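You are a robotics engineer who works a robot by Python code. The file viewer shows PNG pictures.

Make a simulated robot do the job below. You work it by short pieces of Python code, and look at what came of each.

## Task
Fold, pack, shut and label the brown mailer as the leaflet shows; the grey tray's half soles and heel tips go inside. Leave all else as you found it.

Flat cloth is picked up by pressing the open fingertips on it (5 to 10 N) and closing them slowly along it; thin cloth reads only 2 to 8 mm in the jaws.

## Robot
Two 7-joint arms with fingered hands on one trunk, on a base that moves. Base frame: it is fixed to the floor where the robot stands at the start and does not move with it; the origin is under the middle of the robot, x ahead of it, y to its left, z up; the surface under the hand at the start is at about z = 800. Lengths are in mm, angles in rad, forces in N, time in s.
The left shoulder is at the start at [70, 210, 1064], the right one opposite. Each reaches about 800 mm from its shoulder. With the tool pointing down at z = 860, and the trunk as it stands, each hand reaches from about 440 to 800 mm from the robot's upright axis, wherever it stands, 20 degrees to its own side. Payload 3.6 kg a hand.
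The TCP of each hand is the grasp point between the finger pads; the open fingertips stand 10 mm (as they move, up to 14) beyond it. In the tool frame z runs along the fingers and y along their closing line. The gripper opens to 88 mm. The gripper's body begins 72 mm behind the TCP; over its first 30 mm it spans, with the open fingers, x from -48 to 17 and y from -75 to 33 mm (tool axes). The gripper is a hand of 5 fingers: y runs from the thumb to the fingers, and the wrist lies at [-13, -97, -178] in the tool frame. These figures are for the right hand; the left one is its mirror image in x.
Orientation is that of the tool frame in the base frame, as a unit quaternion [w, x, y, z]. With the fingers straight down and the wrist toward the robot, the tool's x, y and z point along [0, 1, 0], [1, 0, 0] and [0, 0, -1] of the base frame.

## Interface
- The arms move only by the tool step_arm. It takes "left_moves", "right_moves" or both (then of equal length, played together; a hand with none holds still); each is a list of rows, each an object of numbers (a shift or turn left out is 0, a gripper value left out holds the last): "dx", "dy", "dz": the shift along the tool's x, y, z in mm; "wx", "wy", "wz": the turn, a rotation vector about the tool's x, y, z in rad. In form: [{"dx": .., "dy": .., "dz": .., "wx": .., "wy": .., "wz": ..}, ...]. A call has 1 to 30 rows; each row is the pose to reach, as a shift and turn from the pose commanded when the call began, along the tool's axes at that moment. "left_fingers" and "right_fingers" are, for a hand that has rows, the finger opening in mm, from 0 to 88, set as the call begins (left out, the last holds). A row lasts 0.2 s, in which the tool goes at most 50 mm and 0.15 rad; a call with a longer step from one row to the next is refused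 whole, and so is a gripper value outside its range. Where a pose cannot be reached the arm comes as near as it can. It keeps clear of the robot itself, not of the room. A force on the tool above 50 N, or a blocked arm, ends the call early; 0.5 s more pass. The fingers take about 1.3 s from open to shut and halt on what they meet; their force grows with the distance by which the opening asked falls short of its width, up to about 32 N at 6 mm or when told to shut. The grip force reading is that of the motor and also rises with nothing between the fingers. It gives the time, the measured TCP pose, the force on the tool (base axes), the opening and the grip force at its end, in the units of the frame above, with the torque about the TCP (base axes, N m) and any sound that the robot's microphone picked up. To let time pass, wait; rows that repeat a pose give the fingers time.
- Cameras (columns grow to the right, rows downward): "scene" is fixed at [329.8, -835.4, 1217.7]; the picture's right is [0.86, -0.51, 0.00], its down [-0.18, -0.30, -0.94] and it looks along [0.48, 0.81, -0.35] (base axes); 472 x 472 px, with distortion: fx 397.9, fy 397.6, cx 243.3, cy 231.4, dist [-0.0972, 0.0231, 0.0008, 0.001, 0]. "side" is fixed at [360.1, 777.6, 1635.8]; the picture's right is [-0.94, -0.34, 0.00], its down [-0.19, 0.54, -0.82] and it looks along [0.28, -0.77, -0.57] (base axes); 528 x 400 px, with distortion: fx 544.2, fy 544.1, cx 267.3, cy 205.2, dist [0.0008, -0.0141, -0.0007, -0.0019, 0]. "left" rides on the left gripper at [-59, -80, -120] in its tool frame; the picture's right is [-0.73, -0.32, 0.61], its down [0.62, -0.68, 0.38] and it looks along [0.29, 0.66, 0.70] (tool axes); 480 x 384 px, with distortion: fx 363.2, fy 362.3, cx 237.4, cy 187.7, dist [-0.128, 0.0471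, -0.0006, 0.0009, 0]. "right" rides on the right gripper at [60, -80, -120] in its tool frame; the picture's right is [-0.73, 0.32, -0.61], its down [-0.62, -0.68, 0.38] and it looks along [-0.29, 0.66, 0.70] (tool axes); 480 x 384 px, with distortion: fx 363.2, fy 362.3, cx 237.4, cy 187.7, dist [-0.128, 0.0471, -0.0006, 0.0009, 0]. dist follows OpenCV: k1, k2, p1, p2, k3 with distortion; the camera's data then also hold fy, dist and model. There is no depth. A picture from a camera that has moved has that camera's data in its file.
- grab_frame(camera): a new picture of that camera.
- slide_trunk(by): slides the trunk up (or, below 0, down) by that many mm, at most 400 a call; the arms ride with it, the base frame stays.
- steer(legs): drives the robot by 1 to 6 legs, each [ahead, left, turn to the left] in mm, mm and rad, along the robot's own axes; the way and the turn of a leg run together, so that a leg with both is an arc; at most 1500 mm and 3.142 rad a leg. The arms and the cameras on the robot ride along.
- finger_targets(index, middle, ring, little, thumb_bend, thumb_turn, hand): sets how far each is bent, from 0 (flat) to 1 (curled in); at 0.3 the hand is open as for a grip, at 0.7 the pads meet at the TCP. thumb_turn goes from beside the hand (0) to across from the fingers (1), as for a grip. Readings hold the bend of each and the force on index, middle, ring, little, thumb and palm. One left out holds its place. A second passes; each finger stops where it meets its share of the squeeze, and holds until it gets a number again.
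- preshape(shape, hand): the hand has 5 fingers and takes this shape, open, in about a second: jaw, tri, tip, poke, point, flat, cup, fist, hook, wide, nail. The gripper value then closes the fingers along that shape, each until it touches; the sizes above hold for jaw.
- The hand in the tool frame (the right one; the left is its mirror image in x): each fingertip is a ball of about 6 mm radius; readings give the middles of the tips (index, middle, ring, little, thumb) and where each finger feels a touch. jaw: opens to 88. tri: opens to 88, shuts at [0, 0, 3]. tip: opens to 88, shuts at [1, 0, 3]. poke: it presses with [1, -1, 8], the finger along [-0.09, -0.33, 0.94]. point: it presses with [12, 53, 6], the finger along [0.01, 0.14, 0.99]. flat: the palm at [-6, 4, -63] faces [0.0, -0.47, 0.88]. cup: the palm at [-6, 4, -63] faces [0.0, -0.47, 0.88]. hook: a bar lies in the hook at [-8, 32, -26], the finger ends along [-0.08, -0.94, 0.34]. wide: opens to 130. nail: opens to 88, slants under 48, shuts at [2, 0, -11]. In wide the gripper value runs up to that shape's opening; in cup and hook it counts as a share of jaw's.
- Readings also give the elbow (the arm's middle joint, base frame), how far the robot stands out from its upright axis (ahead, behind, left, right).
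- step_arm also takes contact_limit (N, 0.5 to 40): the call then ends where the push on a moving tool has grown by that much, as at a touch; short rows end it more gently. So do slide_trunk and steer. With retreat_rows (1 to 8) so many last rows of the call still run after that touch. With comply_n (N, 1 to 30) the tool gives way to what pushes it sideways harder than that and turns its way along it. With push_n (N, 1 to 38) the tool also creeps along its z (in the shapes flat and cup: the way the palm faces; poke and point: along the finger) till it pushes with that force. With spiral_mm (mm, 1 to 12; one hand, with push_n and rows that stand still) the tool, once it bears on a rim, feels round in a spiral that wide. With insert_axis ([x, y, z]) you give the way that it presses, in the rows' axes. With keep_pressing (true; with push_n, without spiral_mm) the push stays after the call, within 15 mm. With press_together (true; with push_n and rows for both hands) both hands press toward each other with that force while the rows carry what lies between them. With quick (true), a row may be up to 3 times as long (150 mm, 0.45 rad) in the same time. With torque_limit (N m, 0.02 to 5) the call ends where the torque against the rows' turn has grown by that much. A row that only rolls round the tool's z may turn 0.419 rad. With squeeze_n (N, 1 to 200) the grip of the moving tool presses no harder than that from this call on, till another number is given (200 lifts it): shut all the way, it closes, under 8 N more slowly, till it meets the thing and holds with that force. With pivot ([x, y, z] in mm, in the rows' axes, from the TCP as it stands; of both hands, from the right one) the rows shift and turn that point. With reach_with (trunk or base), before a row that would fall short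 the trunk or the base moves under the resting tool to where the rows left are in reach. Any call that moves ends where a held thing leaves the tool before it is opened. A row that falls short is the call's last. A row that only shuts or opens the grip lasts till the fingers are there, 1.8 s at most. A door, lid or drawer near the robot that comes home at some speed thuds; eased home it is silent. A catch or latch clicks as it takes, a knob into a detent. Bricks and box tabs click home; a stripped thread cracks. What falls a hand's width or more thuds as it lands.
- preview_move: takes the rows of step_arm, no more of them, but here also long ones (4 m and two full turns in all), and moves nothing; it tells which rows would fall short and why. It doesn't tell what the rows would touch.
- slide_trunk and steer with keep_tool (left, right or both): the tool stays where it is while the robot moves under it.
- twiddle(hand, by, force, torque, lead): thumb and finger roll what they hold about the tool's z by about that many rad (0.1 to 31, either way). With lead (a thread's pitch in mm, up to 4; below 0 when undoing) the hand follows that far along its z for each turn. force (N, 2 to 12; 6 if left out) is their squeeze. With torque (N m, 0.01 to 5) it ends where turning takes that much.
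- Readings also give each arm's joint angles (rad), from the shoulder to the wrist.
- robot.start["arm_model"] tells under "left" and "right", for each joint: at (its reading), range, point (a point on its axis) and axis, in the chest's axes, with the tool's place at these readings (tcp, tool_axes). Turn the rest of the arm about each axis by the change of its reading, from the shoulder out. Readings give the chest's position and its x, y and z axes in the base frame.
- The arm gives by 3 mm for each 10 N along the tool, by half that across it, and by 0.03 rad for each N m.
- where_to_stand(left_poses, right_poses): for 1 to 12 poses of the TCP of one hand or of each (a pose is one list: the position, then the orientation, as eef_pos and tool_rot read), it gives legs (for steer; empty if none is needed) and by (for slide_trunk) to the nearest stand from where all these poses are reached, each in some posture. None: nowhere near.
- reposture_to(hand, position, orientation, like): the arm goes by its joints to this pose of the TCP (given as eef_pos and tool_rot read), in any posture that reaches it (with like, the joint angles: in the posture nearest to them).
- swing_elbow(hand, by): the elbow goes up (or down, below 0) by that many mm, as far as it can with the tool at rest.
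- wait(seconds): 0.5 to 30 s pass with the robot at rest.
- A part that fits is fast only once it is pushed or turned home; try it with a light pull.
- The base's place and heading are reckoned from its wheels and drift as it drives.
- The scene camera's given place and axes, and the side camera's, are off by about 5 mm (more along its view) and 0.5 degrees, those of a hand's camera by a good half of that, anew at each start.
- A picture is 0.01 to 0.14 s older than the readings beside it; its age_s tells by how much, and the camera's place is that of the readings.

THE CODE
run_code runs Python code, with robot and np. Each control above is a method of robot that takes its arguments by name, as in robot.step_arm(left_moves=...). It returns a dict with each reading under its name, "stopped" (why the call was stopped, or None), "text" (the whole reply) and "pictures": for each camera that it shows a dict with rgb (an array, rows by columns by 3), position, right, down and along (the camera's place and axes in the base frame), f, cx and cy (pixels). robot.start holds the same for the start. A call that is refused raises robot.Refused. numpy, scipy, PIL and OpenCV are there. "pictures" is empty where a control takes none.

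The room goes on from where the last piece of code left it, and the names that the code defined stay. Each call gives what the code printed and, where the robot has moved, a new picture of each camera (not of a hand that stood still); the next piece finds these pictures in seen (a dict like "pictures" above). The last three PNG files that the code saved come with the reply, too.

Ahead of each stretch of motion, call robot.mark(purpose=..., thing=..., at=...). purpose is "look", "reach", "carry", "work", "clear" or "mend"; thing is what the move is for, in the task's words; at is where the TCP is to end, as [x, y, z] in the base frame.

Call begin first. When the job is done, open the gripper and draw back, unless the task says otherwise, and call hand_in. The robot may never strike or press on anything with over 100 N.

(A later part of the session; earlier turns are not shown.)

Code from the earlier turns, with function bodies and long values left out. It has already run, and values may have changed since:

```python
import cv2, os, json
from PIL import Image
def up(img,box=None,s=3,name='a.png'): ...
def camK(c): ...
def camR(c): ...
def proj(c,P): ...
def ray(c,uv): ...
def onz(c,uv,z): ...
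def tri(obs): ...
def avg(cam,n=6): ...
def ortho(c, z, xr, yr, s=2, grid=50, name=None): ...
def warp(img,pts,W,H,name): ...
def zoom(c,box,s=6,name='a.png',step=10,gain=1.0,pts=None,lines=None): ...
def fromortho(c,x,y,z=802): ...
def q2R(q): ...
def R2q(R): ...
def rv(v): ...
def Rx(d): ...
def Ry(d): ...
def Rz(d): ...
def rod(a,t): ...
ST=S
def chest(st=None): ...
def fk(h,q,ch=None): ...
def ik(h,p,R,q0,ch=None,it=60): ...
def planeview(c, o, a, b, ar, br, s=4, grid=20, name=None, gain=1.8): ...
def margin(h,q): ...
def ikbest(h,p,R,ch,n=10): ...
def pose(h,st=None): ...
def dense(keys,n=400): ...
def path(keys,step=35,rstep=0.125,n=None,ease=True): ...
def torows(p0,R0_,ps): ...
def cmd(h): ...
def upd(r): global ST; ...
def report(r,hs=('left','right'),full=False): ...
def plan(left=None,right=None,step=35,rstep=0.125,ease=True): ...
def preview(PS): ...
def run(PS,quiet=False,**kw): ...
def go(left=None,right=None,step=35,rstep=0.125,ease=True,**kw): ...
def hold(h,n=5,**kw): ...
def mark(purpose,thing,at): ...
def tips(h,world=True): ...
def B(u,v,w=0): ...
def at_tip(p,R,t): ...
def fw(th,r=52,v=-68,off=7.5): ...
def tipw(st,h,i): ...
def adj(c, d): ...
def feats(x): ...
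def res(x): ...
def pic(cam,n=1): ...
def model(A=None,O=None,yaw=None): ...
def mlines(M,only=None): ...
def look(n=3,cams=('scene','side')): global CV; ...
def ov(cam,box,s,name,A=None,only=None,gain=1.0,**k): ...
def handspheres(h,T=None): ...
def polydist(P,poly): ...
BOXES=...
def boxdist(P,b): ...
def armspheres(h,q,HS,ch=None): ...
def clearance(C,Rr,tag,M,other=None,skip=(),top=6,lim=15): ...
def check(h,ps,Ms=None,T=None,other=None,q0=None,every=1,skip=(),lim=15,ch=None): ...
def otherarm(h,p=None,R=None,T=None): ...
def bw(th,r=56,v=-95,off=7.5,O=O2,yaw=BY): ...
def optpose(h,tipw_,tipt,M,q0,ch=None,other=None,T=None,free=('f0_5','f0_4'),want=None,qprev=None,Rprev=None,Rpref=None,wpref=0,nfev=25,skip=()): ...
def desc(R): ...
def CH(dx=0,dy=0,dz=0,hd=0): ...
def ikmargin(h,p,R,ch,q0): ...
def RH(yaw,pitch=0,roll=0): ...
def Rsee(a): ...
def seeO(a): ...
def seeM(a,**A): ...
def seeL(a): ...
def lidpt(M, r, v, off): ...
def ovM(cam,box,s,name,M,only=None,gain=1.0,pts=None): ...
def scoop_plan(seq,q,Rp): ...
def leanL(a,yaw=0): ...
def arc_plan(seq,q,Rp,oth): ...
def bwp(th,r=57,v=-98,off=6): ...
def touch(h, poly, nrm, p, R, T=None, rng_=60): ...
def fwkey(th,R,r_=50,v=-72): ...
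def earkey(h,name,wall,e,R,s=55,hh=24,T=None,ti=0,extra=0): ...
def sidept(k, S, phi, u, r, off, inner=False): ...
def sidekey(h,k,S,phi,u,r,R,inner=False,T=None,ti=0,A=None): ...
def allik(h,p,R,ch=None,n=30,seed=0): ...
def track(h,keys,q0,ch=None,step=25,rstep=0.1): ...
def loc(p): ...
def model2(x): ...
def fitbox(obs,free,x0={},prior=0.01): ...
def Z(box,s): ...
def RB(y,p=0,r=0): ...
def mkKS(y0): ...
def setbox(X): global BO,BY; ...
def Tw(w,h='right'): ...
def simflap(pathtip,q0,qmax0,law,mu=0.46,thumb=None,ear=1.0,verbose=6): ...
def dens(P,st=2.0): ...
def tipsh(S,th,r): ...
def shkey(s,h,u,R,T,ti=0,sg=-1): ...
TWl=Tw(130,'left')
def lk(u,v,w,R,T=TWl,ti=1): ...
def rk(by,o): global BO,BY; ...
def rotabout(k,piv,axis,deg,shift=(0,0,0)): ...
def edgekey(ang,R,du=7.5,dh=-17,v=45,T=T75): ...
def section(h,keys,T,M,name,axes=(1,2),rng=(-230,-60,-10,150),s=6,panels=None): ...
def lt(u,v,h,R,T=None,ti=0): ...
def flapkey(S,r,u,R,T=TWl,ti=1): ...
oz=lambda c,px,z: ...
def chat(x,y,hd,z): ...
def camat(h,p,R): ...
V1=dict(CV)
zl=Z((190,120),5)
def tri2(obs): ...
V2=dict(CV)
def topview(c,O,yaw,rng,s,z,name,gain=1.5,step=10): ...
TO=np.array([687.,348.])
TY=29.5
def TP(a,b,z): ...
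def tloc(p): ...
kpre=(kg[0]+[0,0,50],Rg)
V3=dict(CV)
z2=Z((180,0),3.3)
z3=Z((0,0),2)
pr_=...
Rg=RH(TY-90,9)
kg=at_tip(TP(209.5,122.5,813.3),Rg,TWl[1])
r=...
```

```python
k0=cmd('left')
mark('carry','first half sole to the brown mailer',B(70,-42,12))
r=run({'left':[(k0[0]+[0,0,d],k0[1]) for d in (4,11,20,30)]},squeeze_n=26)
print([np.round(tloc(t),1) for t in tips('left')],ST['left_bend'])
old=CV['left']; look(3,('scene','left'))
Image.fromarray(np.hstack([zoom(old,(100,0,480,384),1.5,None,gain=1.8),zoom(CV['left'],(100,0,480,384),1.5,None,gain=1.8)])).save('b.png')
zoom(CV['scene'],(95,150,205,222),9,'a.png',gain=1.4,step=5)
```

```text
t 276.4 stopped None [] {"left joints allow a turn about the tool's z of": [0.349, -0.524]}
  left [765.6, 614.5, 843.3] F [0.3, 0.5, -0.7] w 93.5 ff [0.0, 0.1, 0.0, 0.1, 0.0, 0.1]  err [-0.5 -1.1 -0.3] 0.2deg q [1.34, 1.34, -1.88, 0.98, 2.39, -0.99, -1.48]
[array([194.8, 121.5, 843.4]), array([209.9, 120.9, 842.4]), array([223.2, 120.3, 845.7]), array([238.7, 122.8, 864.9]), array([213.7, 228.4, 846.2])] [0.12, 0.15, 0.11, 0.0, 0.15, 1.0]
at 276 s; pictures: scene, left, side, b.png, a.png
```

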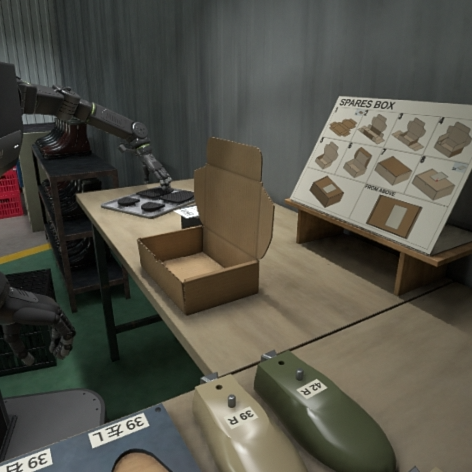

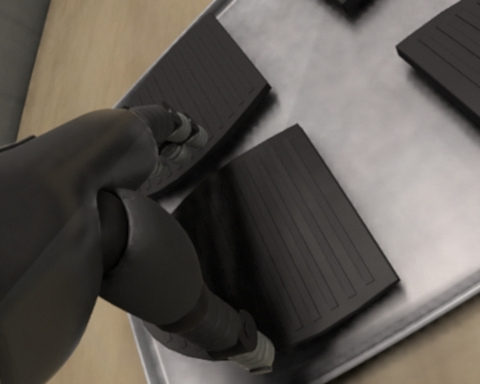

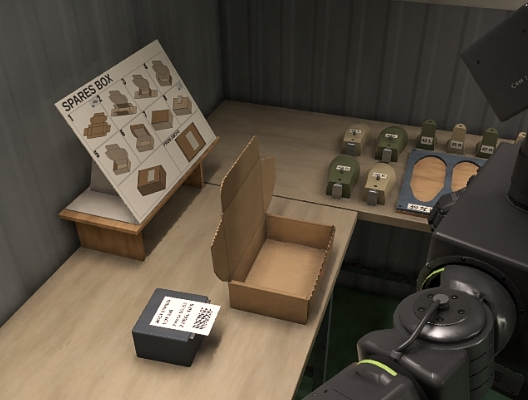

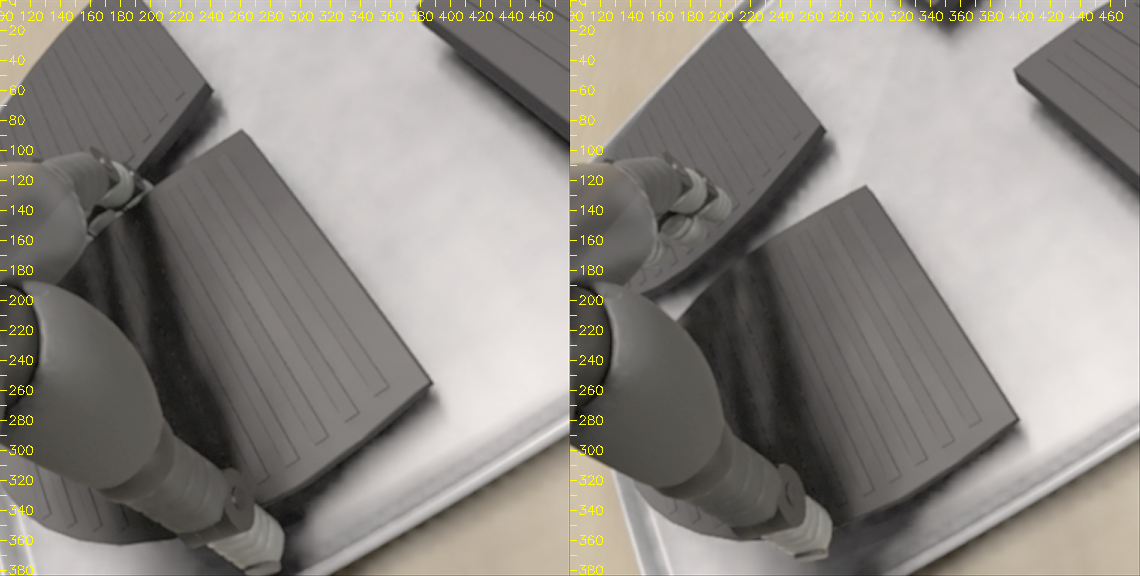

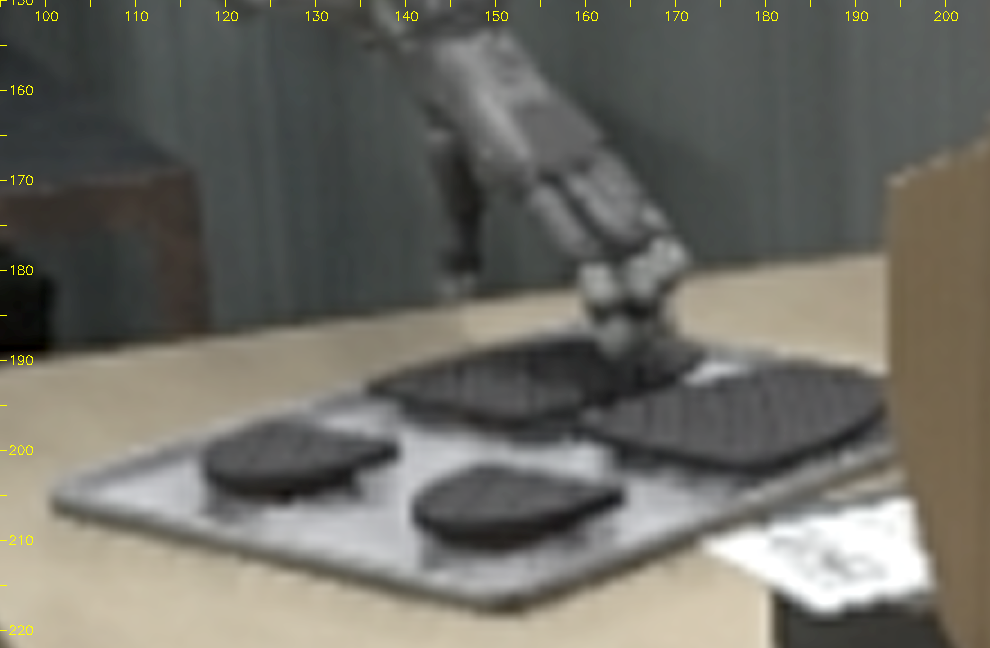

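```python
look(8,('left',)); V4=dict(CV)
topview(V4['left'],TO,TY,(120,300,-10,260),3.6,818.6,'a.png')
print(np.round(ST['left_fingertips'],1).tolist())
def toolview(c,p,R,xoff,name=None,s=5,rng=(-90,95,-75,25)):
    A_,B_=np.meshgrid(np.arange(int((rng[1]-rng[0])*s))/s+rng[0],np.arange(int((rng[3]-rng[2])*s))/s+rng[2])
    P=np.stack([xoff+0*A_,A_,B_],-1).reshape(-1,3)@R.T+p; uv=proj(c,P).reshape(A_.shape+(2,)).astype(np.float32)
    im=cv2.remap(c['rgb'].astype(np.uint8),uv[...,0],uv[...,1],cv2.INTER_CUBIC); im=np.ascontiguousarray((255*(im/255.)**(1/2.0)).astype(np.uint8))
    for a in range(rng[0],rng[1],10): cv2.line(im,(int((a-rng[0])*s),0),(int((a-rng[0])*s),8),(255,255,0),1); cv2.putText(im,str(a),(int((a-rng[0])*s)-10,20),0,0.35,(255,255,0),1)
    for b in range(-70,rng[3],10): cv2.line(im,(0,int((b-rng[2])*s)),(8,int((b-rng[2])*s)),(255,255,0),1); cv2.putText(im,str(b),(10,int((b-rng[2])*s)+4),0,0.35,(255,255,0),1)
    return im
p,R=pose('left')
def campose(c):
    M0=np.c_[CV['left']['right'],CV['left']['down'],CV['left']['along']]; M1=np.c_[c['right'],c['down'],c['along']]; Q=M1@M0.T
    return np.array(c['position'])+Q@(p-np.array(CV['left']['position'])),Q@R
ims=[toolview(CV['left'],p,R,8,rng=(-90,20,-75,25)),toolview(V2['left'],*campose(V2['left']),-3,rng=(-90,20,-75,25))]
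ims2=[toolview(V3['left'],*campose(V3['left']),-3,rng=(-90,20,-75,25)),toolview(V3['left'],*campose(V3['left']),-8,rng=(-10,100,-75,25))]
Image.fromarray(np.vstack([np.hstack(ims),np.hstack(ims2)])).save('b.png')
```

```text
[[-5.0, 70.8, -11.5], [10.1, 71.6, -10.6], [23.4, 71.7, -14.0], [38.9, 66.2, -32.6], [14.1, -35.1, 2.7]]
at 276 s; pictures: a.png, b.png
```

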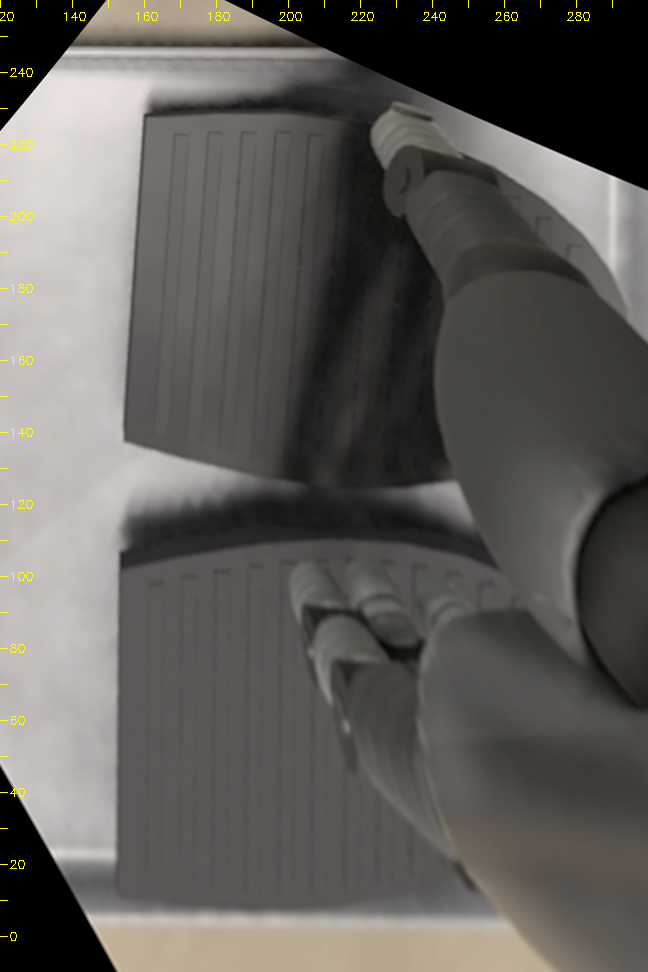

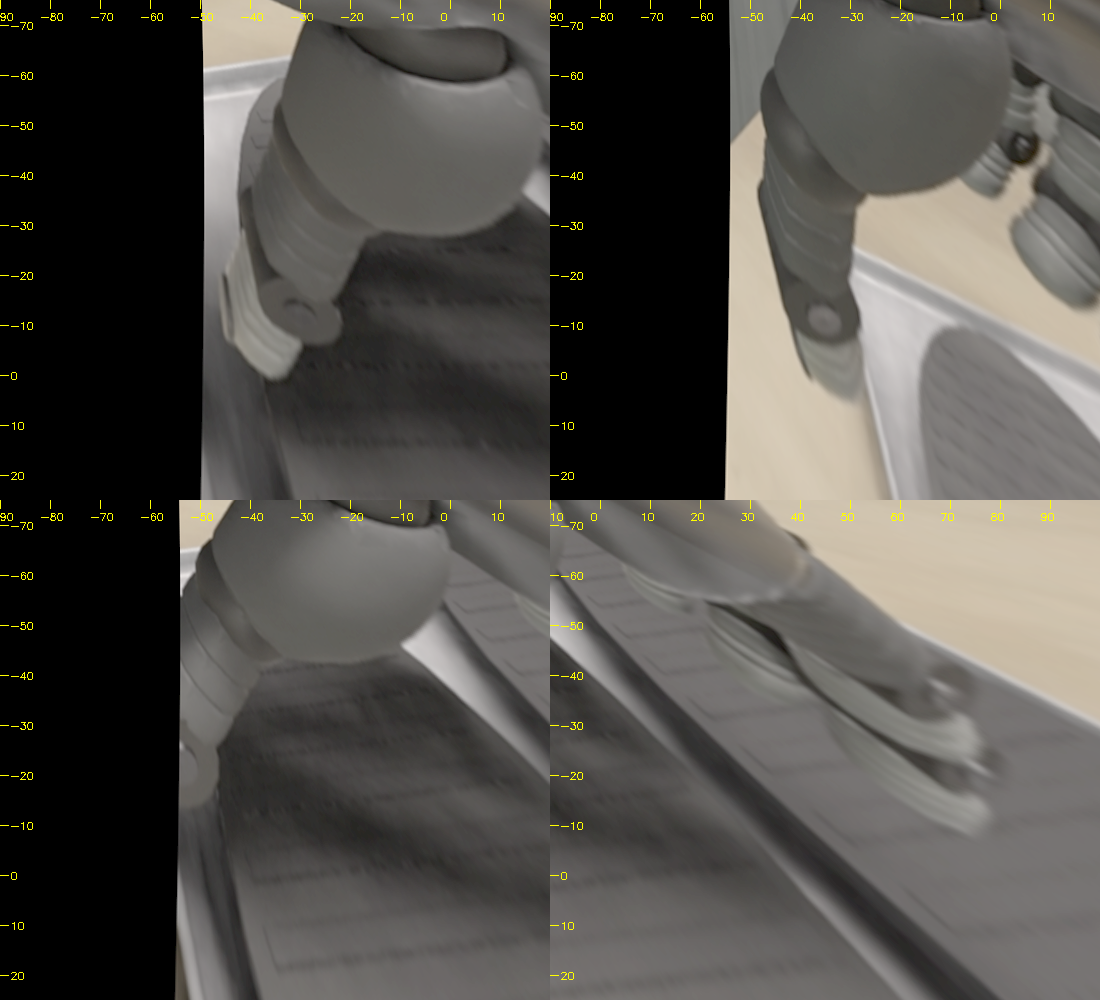

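```python
mark('mend','first half sole: grip it anew with the thumb curled properly',TP(205,190,813))
r=upd(robot.finger_targets(thumb_bend=0.31,thumb_turn=1.0,hand='left')); report(r,['left']); print(np.round(ST['left_fingertips'],1).tolist(),ST['left_bend'])
look(3,('left',)); p,R=pose('left')
Image.fromarray(toolview(CV['left'],p,R,-3,rng=(-90,20,-75,25))).save('b.png')
```

```text
t 277.3 stopped None [] {'left_mean force': [0.02, -0.04, -0.02], 'right_mean force': [0.18, -0.3, -0.01]}
  left [765.5, 614.4, 843.3] F [-0.9, 0.6, 0.0] w 105.7 ff [0.0, 0.0, 0.0, 0.0, 0.0, 0.1]  err [-0.6 -1.2 -0.3] 0.2deg q [1.34, 1.34, -1.88, 0.98, 2.39, -0.99, -1.48]
[[-4.7, 70.1, -11.4], [9.6, 69.8, -11.2], [23.4, 71.7, -14.0], [38.9, 66.2, -32.6], [0.6, -49.8, 2.2]] [0.13, 0.16, 0.11, 0.0, 0.31, 0.98]
at 277 s; pictures: scene, left, side, b.png
```

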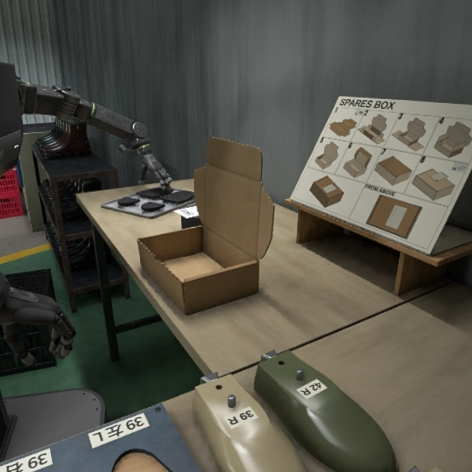

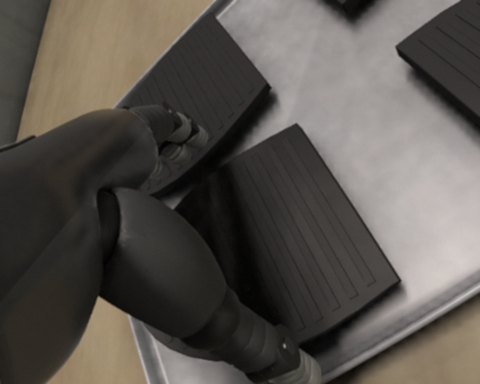

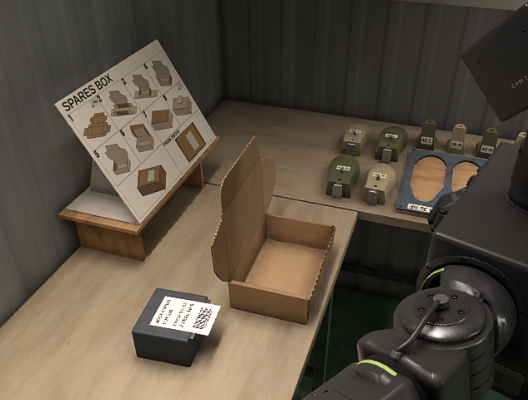

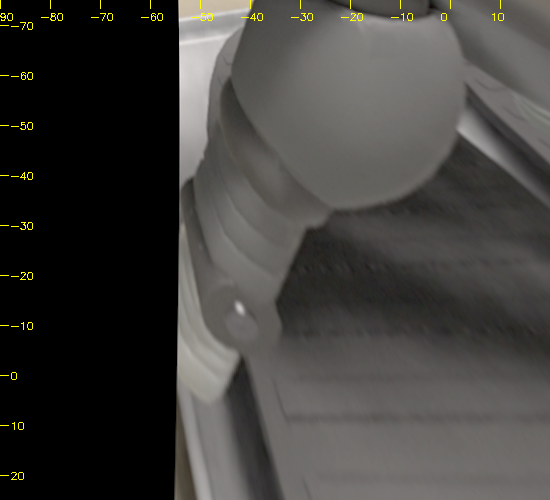

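```python
TA=np.array(ST['left_fingertips'])
Rg=RH(TY-90-2,7.5)
kg=at_tip(TP(212,119.2,813.2),Rg,TA[1]); print([np.round(tloc(kg[0]+Rg@t),1) for t in TA])
r=run({'left':path([cmd('left'),kg],12,0.1)},squeeze_n=200)
print([np.round(tloc(t),1) for t in tips('left')])
if not r['stopped'] and np.abs(ST['left_ft_force']).max()<4:
    mark('work','first half sole: grip it',kg[0])
    r=upd(robot.finger_targets(thumb_bend=0.7,hand='left')); report(r,['left']); print([np.round(tloc(t),1) for t in tips('left')],ST['left_bend'],np.round(ST['left_fingertips'],1).tolist())
look(3,('scene','left'))
zoom(CV['left'],(0,0,480,384),2,'b.png',gain=1.8)
```

```text
[array([197.7, 119.4, 813.4]), array([212. , 119.2, 813.2]), array([225.7, 116.5, 815.7]), array([241.3, 119. , 834.9]), array([207.2, 239.8, 815.5])]
t 278.8 stopped None [] {'left_touch': [None, [9.8, 75.8, -15.8], [19.8, 77.2, -15.6], None, [2.2, -54.8, 4.7]], "left joints allow a turn about the tool's z of": [0.349, -0.524]}
  left [772.6, 612.9, 813.5] F [0.3, -0.1, 4.4] w 106.0 ff [0.0, 0.9, 0.3, 0.0, 3.6, 0.0]  err [ 0.9 -1.5  2.3] 0.1deg q [1.25, 1.24, -1.93, 0.83, 2.58, -0.99, -1.67]
[array([197.7, 117.6, 815.6]), array([212. , 117.4, 815.5]), array([225.3, 114.7, 818.2]), array([241.3, 117.2, 837.2]), array([206.4, 238. , 818.7])]
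at 279 s; pictures: scene, left, side, b.png
```

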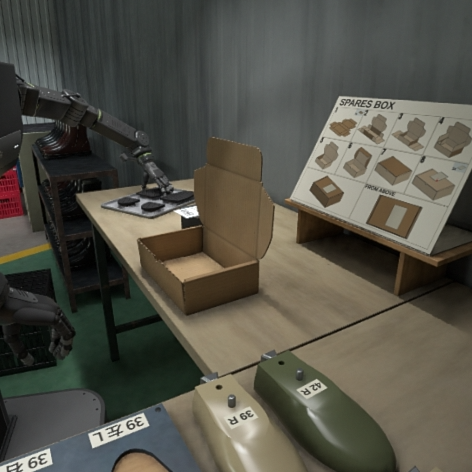

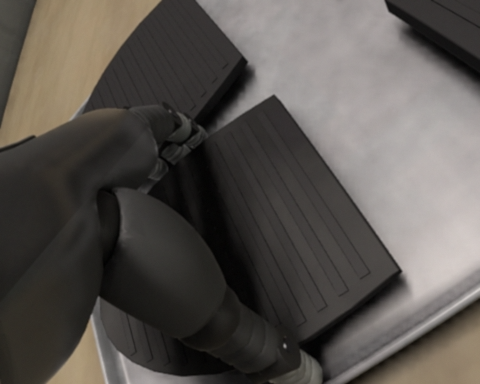

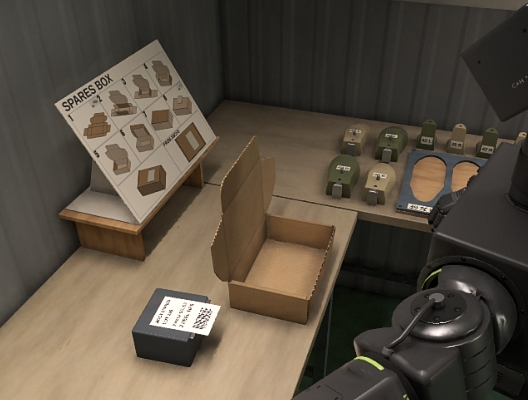

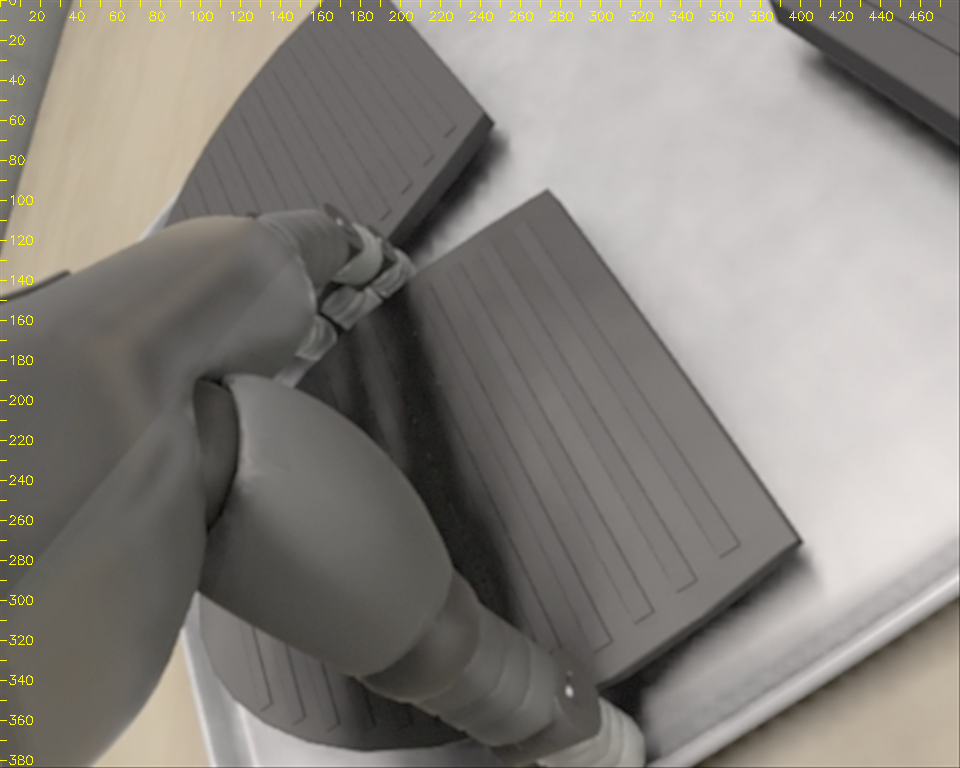

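```python
mark('work','first half sole: grip it',kg[0])
r=upd(robot.finger_targets(thumb_bend=0.7,hand='left')); report(r,['left']); print([np.round(tloc(t),1) for t in tips('left')],ST['left_bend'],np.round(ST['left_fingertips'],1).tolist())
look(3,('scene','left'))
zoom(CV['left'],(0,0,480,384),2,'b.png',gain=1.8)
```

```text
t 279.9 stopped None [] {'left_mean force': [0.19, 1.2, 2.77], 'left_touch': [[-6.0, 64.0, -19.2], None, None, None, [-3.8, -35.5, -2.4]], 'right_mean force': [-0.06, 0.09, 0.26]}
  left [771.9, 613.5, 810.7] F [0.5, 1.0, 3.7] w 100.1 ff [2.5, 0.2, 0.1, 0.1, 5.0, 0.0]  err [ 0.2 -0.9 -0.5] 0.1deg q [1.25, 1.24, -1.92, 0.82, 2.59, -1.0, -1.67]
[array([197.6, 117. , 814.5]), array([211.8, 118.3, 812.7]), array([225. , 115.6, 815.4]), array([241.1, 118.1, 834.4]), array([201. , 231.3, 815. ])] [0.12, 0.16, 0.12, 0.0, 0.0, 1.0] [[-4.5, 71.4, -13.2], [9.6, 69.8, -11.2], [22.9, 71.7, -14.2], [38.9, 66.2, -32.6], [-5.1, -42.1, 1.2]]
at 280 s; pictures: scene, left, side, b.png
```

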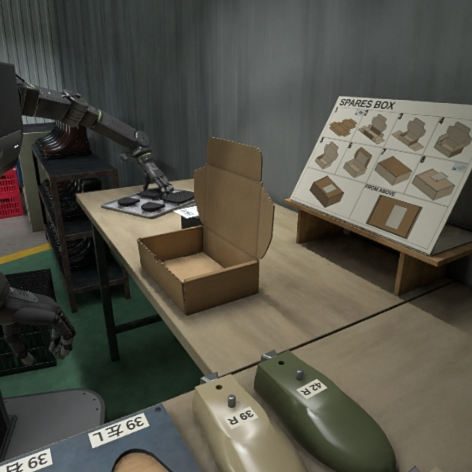

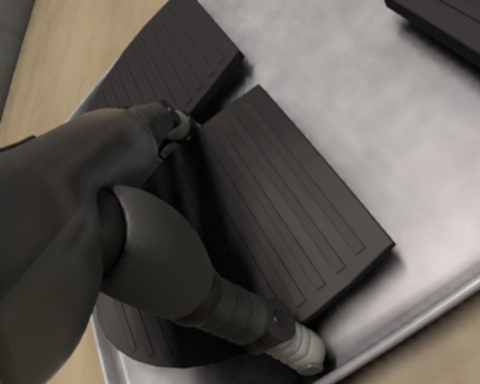

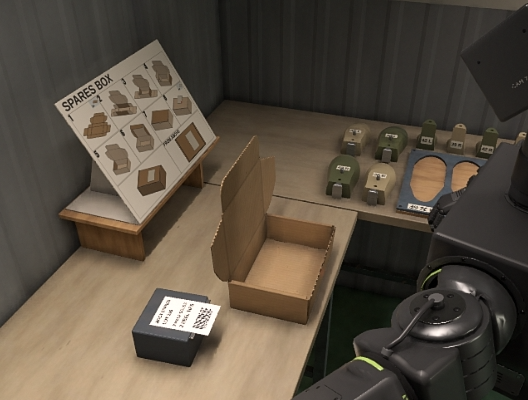

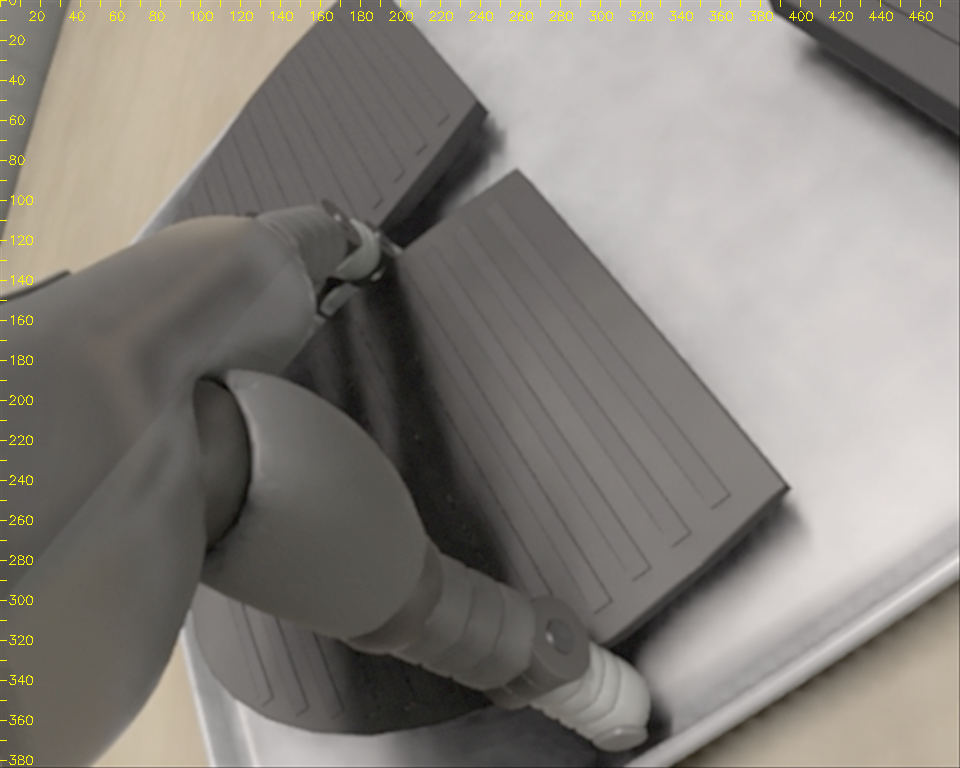

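```python
r=upd(robot.finger_targets(index=0.3,middle=0.3,ring=0.3,thumb_bend=0.7,hand='left')); report(r,['left']); print([np.round(tloc(t),1) for t in tips('left')],ST['left_bend'],np.round(ST['left_fingertips'],1).tolist(),ST['left_finger_force'])
look(3,('scene','left'))
zoom(CV['left'],(0,0,480,384),2,'b.png',gain=1.8)
```

```text
t 281.3 stopped None [] {'left_mean force': [0.49, -1.16, 7.07], 'left_touch': [None, [7.9, 64.6, 5.3], [25.4, 47.7, 2.5], None, None], 'right_mean force': [-0.04, 0.04, -0.21]}
  left [772.0, 609.2, 815.6] F [2.0, -3.5, 10.6] w 110.2 ff [0.0, 9.8, 1.6, 0.0, 0.0, 0.0]  err [ 0.3 -5.2  4.4] 1.5deg q [1.25, 1.25, -1.91, 0.82, 2.61, -1.0, -1.69]
[array([193.2, 121.4, 815.3]), array([209.2, 124.5, 811.4]), array([224.1, 137.6, 809.4]), array([238.9, 114.9, 841.2]), array([211.9, 245.3, 825.6])] [0.19, 0.22, 0.33, 0.0, 0.12, 1.0] [[-7.1, 64.0, -6.5], [8.8, 60.8, -2.2], [23.2, 47.5, 1.3], [38.9, 66.2, -32.6], [7.2, -60.8, -3.6]] 6.3
at 281 s; pictures: scene, left, side, b.png
```

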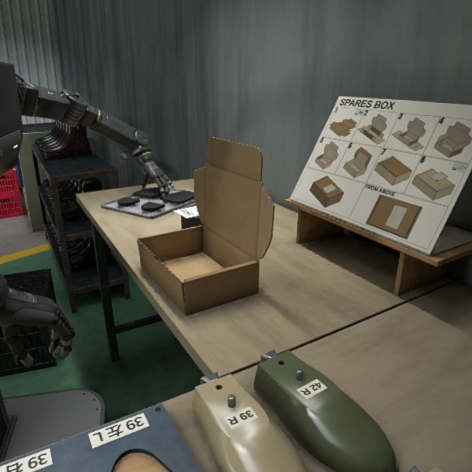

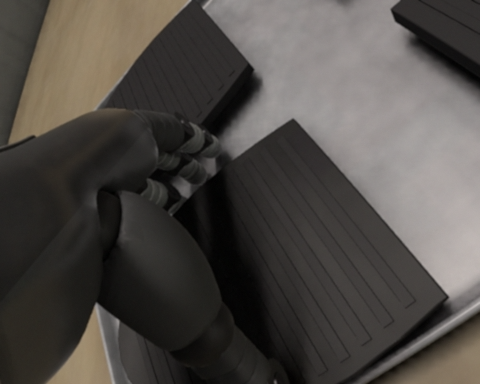

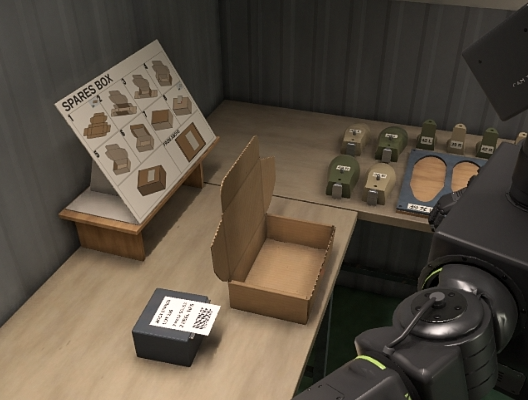

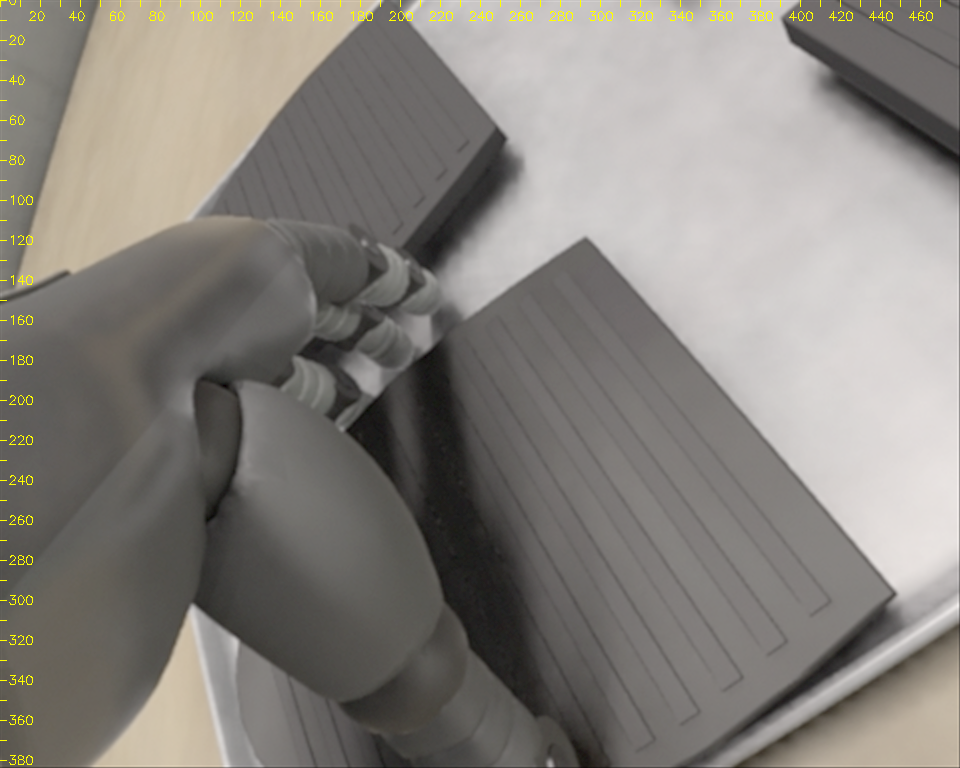

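```python
k0=cmd('left'); d=Rz(TY)@np.array([0,-3,8.])
mark('mend','first half sole: let go and look before gripping anew',k0[0]+[0,0,45])
r=run({'left':[(k0[0]+d,k0[1])]*2})
r=run({'left':[(k0[0]+d+[0,0,z],k0[1]) for z in (0,2,12,26,38)]},left_fingers=130)
look(8,('scene','left')); V5=dict(CV)
topview(V5['left'],TO,TY,(120,310,-10,262),3.6,818.6,'a.png')
zoom(CV['left'],(0,0,480,384),2,'b.png',gain=1.8)
zoom(CV['scene'],(95,170,205,222),10,'c.png',gain=1.6,step=5)
print(tloc(V5['left']['position']),tloc(V4['left']['position']),tloc(V2['left']['position']),tloc(V1['left']['position']))
```

```text
t 282.4 stopped None [] {'left_touch': [None, [7.8, 44.8, 7.3], None, None, None], "left joints allow a turn about the tool's z of": [0.349, -0.524]}
  left [774.8, 609.5, 820.1] F [1.2, -1.6, 2.7] w 110.3 ff [0.0, 4.4, 0.0, 0.1, 0.0, 0.1]  err [ 1.6 -2.3  0.9] 0.4deg q [1.27, 1.25, -1.92, 0.85, 2.57, -1.0, -1.65]
t 283.9 stopped None [] {"left joints allow a turn about the tool's z of": [0.349, -0.698]}
  left [772.8, 610.4, 855.7] F [0.1, -0.1, -0.4] w 129.5 ff [0.0, 0.0, 0.1, 0.0, 0.1, 0.0]  err [-0.4 -1.4 -1.5] 0.2deg q [1.39, 1.33, -1.91, 0.96, 2.42, -1.03, -1.53]
[148.5 249.7 985.9] [143.2 250.3 973.8] [ -45.8  277.2 1121.4] [-299.5  189.2 1221.4]
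at 284 s; pictures: scene, left, side, a.png, b.png, c.png
```

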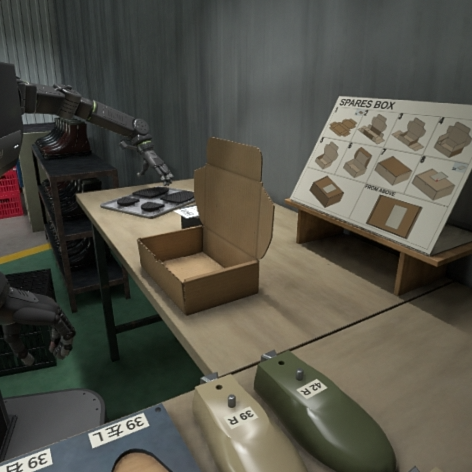

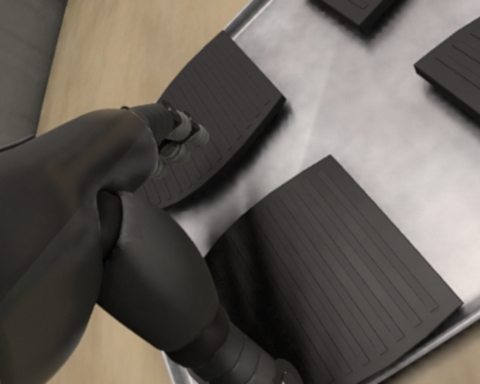

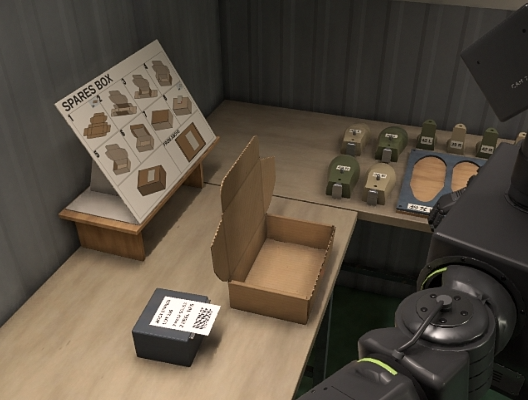

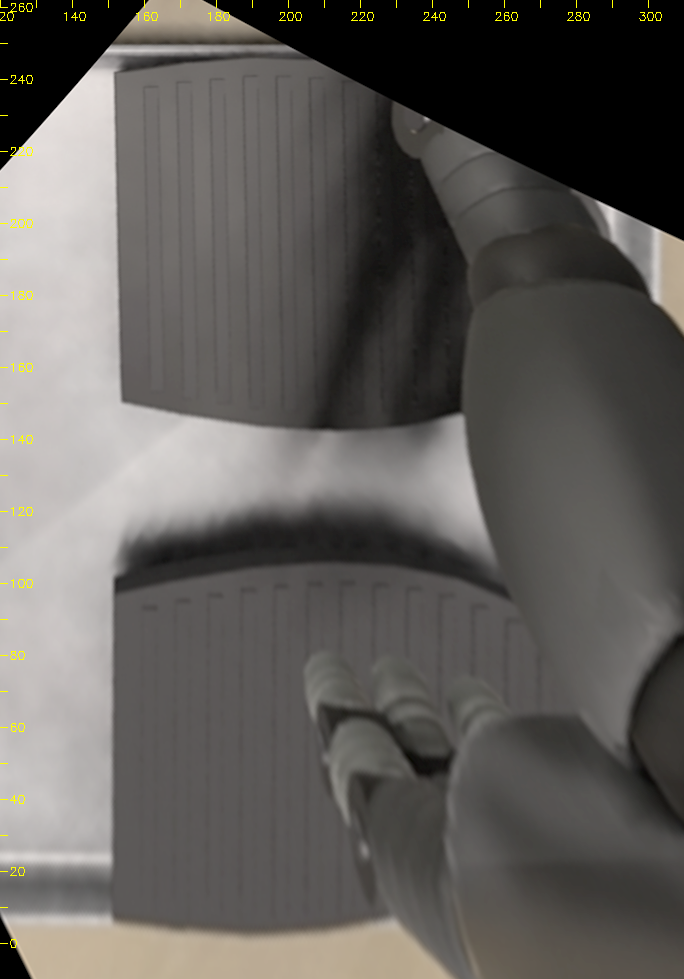

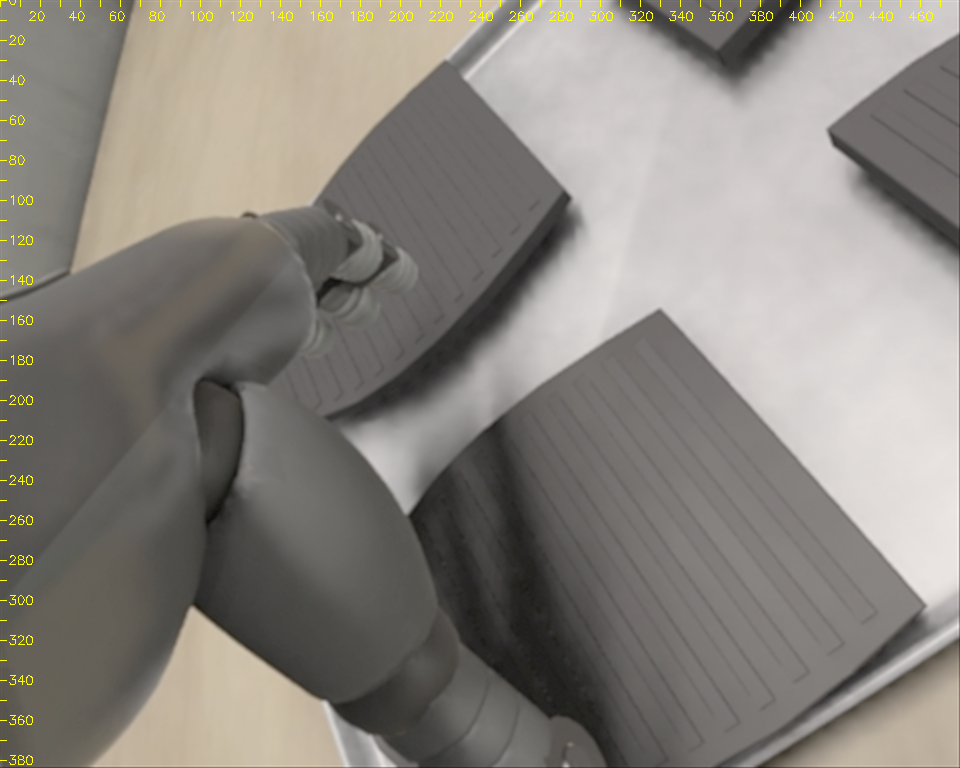

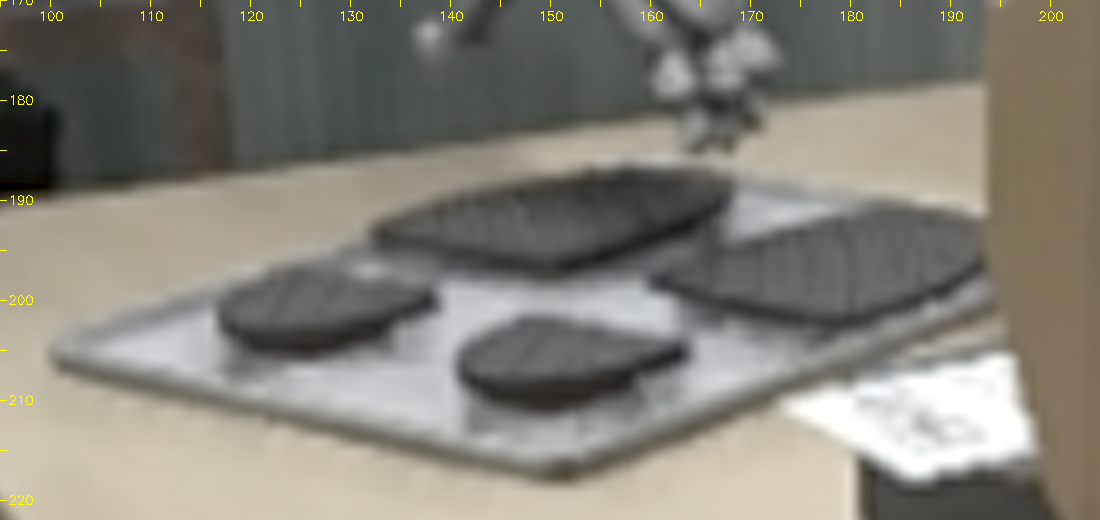

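```python
qL=np.array(ST['left_joint angles']); T40=Tw(40,'left')
Rp=RH(TY,-38)
def thk(a,b,z,R=None,T=None): return at_tip(TP(a,b,z),Rp if R is None else R,(T40 if T is None else T)[4])
KA=[(np.array([752,600,900.]),RH(-20,3)),(np.array([735,596,900.]),RH(20,-8)),thk(134,195,845)]
KG=[thk(138,195,809.5),thk(160,195,809.5),thk(185,195,900),thk(150,170,1000)]
KC=[(np.array([620,380,1020.]),RH(-25,-35)),(np.array([600,200,1020.]),RH(-75,-35)),(B(88,30,190),RB(-90,-35)),(B(88,10,80),RB(-90,-35)),(B(88,20,20),RB(-90,-16))]
o=track('left',[cmd('left')]+KA+KG+KC,qL,step=30,rstep=0.12)
for q,w in o: print(np.round(q,2),round(float(w),2))
del BOXES['tray']
BOXES['heels']=((640,400,800),(760,590,822))
check('left',KG[:2],{},T40,None,lim=40,q0=o[2][0])
check('left',KC,model(),T40,None,lim=30,q0=o[6][0])
preview({'left':path([cmd('left')]+KA+KG+KC,48,0.145)})
```

```text
[ 1.5  1.7 -1.9  1.6  1.8 -0.7 -0.3] 0.45
[ 1.6  1.8 -2.   1.9  0.6 -0.8  1.3] 0.56
[ 1.2  1.6 -2.1  2.  -0.4 -1.3  2.4] 0.14
[ 0.9  1.5 -1.9  1.9 -0.4 -1.3  2.4] 0.12
[ 0.8  1.5 -1.8  1.8 -0.4 -1.2  2.4] 0.2
[ 0.9  1.6 -1.6  1.9 -0.3 -1.1  2.2] 0.23
[ 1.3  1.8 -1.7  2.2 -0.  -1.2  1.8] 0.23
[ 1.8  2.2 -2.1  2.5  0.7 -0.2  0.5] -41.48
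[ 1.7  1.5 -2.   2.5  1.9 -0.1 -0.7] -38.93
[ 1.5  0.5 -1.8  1.8  1.2 -0.   0.3] 0.1
[ 1.3  0.3 -1.9  1.5  1.1  0.1  0.2] 0.65
[ 1.5  0.1 -2.2  1.4  1.1  0.   0.5] 0.34
0 [728. 595. 828.] ik 0/0 m0.11 j6 [(-11.5, 'heels', 'f4_4'), (3.5, 'table', 'f4_5')]
1 [747. 606. 828.] ik 0/0 m0.18 j6 [(-7.8, 'heels', 'f4_4'), (3.5, 'table', 'f4_5')]
0 [ 620.  380. 1020.] ik 37/4 m0.03 j4 []
1 [ 600.  200. 1020.] ik 0/0 m0.07 j4 []
2 [647. -65. 993.] ik 0/0 m0.25 j7 []
3 [648. -85. 883.] ik 0/0 m0.62 j7 [(16.3, 'wl', 'wrist'), (29.5, 'L', 'flange')]
4 [648. -75. 823.] ik 0/0 m0.04 j7 [(3.1, 'base', 'f4_5'), (7.1, 'table', 'f4_5'), (14.6, 'wl', 'wrist'), (15.4, 'Il', 'flange'), (17.2, 'Sl', 'flange'), (19.3, 'eBl', 'flange')]
44 rows; left hand would fall short: row 17, 18, 19, 20, 21, 22, 23, 24, 25, 26, 27 (row 17: joint 4 at its end (1 is at the shoulder); short by 66.0 mm and 0.227 rad; another posture of the arm reaches the last pose; with reach_with the robot looks for a place from which the rows are in reach)
left fingertips at the last pose, as now bent (base frame): [[644.0, -141.0, 852.0], [658.0, -142.0, 851.0], [672.0, -142.0, 855.0], [687.0, -130.0, 869.0], [646.0, -5.0, 814.0]]
at 284 s; pictures: scene, side
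```

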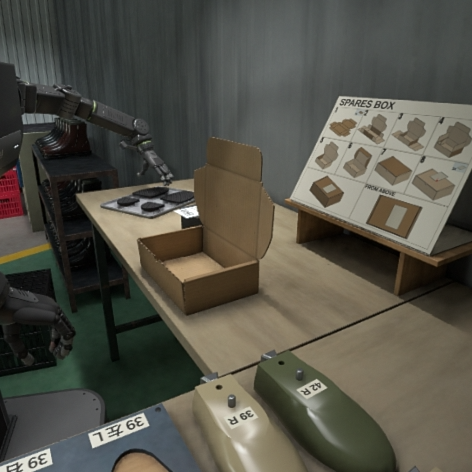

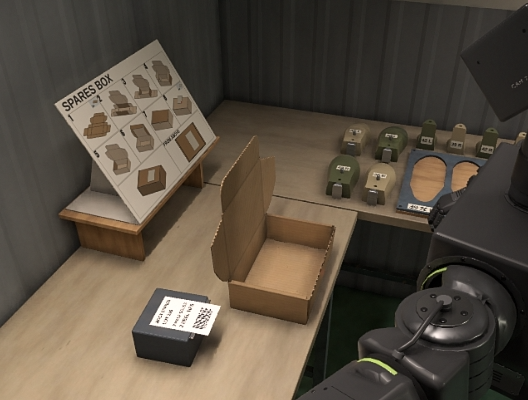

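```python
del BOXES['heels']
def heelpoly(b): return np.array([TP(a,b+d,821) for a,d in ((95,-36),(95,36),(55,32),(30,12),(30,-12),(55,-32))])
def solepoly(b): return np.array([TP(a,b+d,818) for a,d in ((152,-45),(152,45),(200,52),(250,42),(288,10),(288,-10),(250,-42),(200,-52))])
MT={'hB':heelpoly(181),'hA':heelpoly(63),'sB':solepoly(54),'rimL':np.array([TP(0,247,815),TP(297,247,815),TP(297,247,800),TP(0,247,800)]),'rimF':np.array([TP(0,0,815),TP(0,247,815),TP(0,247,800),TP(0,0,800)]),'rimR':np.array([TP(0,2,815),TP(297,2,815),TP(297,2,800),TP(0,2,800)])}
Rp=RH(TY,-35)
KA=[(np.array([752,600,900.]),RH(-20,3)),(np.array([738,597,895.]),RH(18,-10)),thk(134,195,845)]
KG=[thk(138,195,809.5),thk(160,195,809.5),thk(190,195,900),thk(190,160,985,RH(20,-28))]
KC=[(np.array([740,420,1010.]),RH(-22,-20)),(np.array([655,225,1020.]),RH(-68,-20)),(np.array([635,70,1015.]),RH(-86,-24)),(B(84,28,170),RB(-90,-28)),(B(84,5,85),RB(-90,-30)),(B(84,20,20),RB(-90,-16))]
o=track('left',[cmd('left')]+KA+KG+KC,qL,step=30,rstep=0.12)
for q,w in o: print(np.round(q,2),round(float(w),2))
check('left',KG[:2],MT,T40,None,lim=40,q0=o[2][0])
def soleclear(ps,ang=18,M=None):
    d=np.array([0,np.sin(np.radians(ang)),np.cos(np.radians(ang))]); S_=np.array([d*(l-12)+[x,0,3] for l,w in ((0,45),(50,52),(98,42),(136,10)) for x in (-w,0,w)])
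    for p,R in ps:
        C=p+S_@R.T; print(np.round(p),clearance(C,np.full(len(C),3.),['s%d'%i for i in range(len(C))],model() if M is None else M,lim=30,top=3))
soleclear(path(KG[-1:]+KC[:4],60,0.3,ease=False))
preview({'left':path([cmd('left')]+KA+KG+KC,48,0.145)})
```

```text
[ 1.5  1.7 -1.9  1.6  1.8 -0.7 -0.3] 0.45
[ 1.6  1.8 -2.1  1.9  0.5 -0.7  1.3] 0.5
[ 1.2  1.6 -2.1  2.  -0.4 -1.2  2.3] 0.2
[ 1.   1.5 -2.   1.9 -0.4 -1.2  2.4] 0.18
[ 0.9  1.5 -1.9  1.8 -0.4 -1.2  2.4] 0.25
[ 1.1  1.6 -1.7  1.9 -0.2 -1.   2.1] 0.29
[ 1.1  1.8 -1.5  2.   0.2 -0.8  1.6] 0.45
[ 1.   1.8 -1.2  2.2  0.8 -0.5  0.9] 0.29
[ 1.   1.4 -1.1  2.3  1.5 -0.6 -0.1] 0.19
[ 1.1  0.9 -1.2  2.1  1.4 -0.7 -0.1] 0.21
[ 1.1  0.4 -1.3  1.7  1.3 -0.6 -0.1] 0.45
[ 0.9  0.3 -1.3  1.5  1.4 -0.4 -0.4] 0.74
[ 1.   0.3 -1.4  1.4  1.2 -0.6 -0.3] 0.68
0 [729. 596. 827.] ik 0/0 m0.18 j6 [(3.5, 'table', 'f4_5'), (12.2, 'hB', 'f4_3'), (32.6, 'rimL', 'f3_5')]
1 [748. 606. 827.] ik 0/0 m0.24 j6 [(3.5, 'table', 'f4_5'), (28.8, 'hB', 'f4_2'), (32.6, 'rimL', 'f3_5')]
[ 778.  533. 1003.] []
[ 761.  478. 1007.] []
[ 741.  424. 1010.] []
[ 718.  371. 1013.] []
[ 691.  321. 1017.] []
[ 668.  268. 1019.] []
[ 652.  212. 1020.] []
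[ 642.  156. 1019.] []
[ 636.   98. 1017.] []
[ 635.   41. 1011.] []
[638. -14. 995.] []
[643. -67. 973.] [(28.4, 'L', 's5')]
41 rows; every row is in reach
left fingertips at the last pose, as now bent (base frame): [[640.0, -141.0, 852.0], [654.0, -142.0, 851.0], [668.0, -142.0, 855.0], [683.0, -130.0, 869.0], [642.0, -5.0, 814.0]]
at 284 s; pictures: scene, side
```

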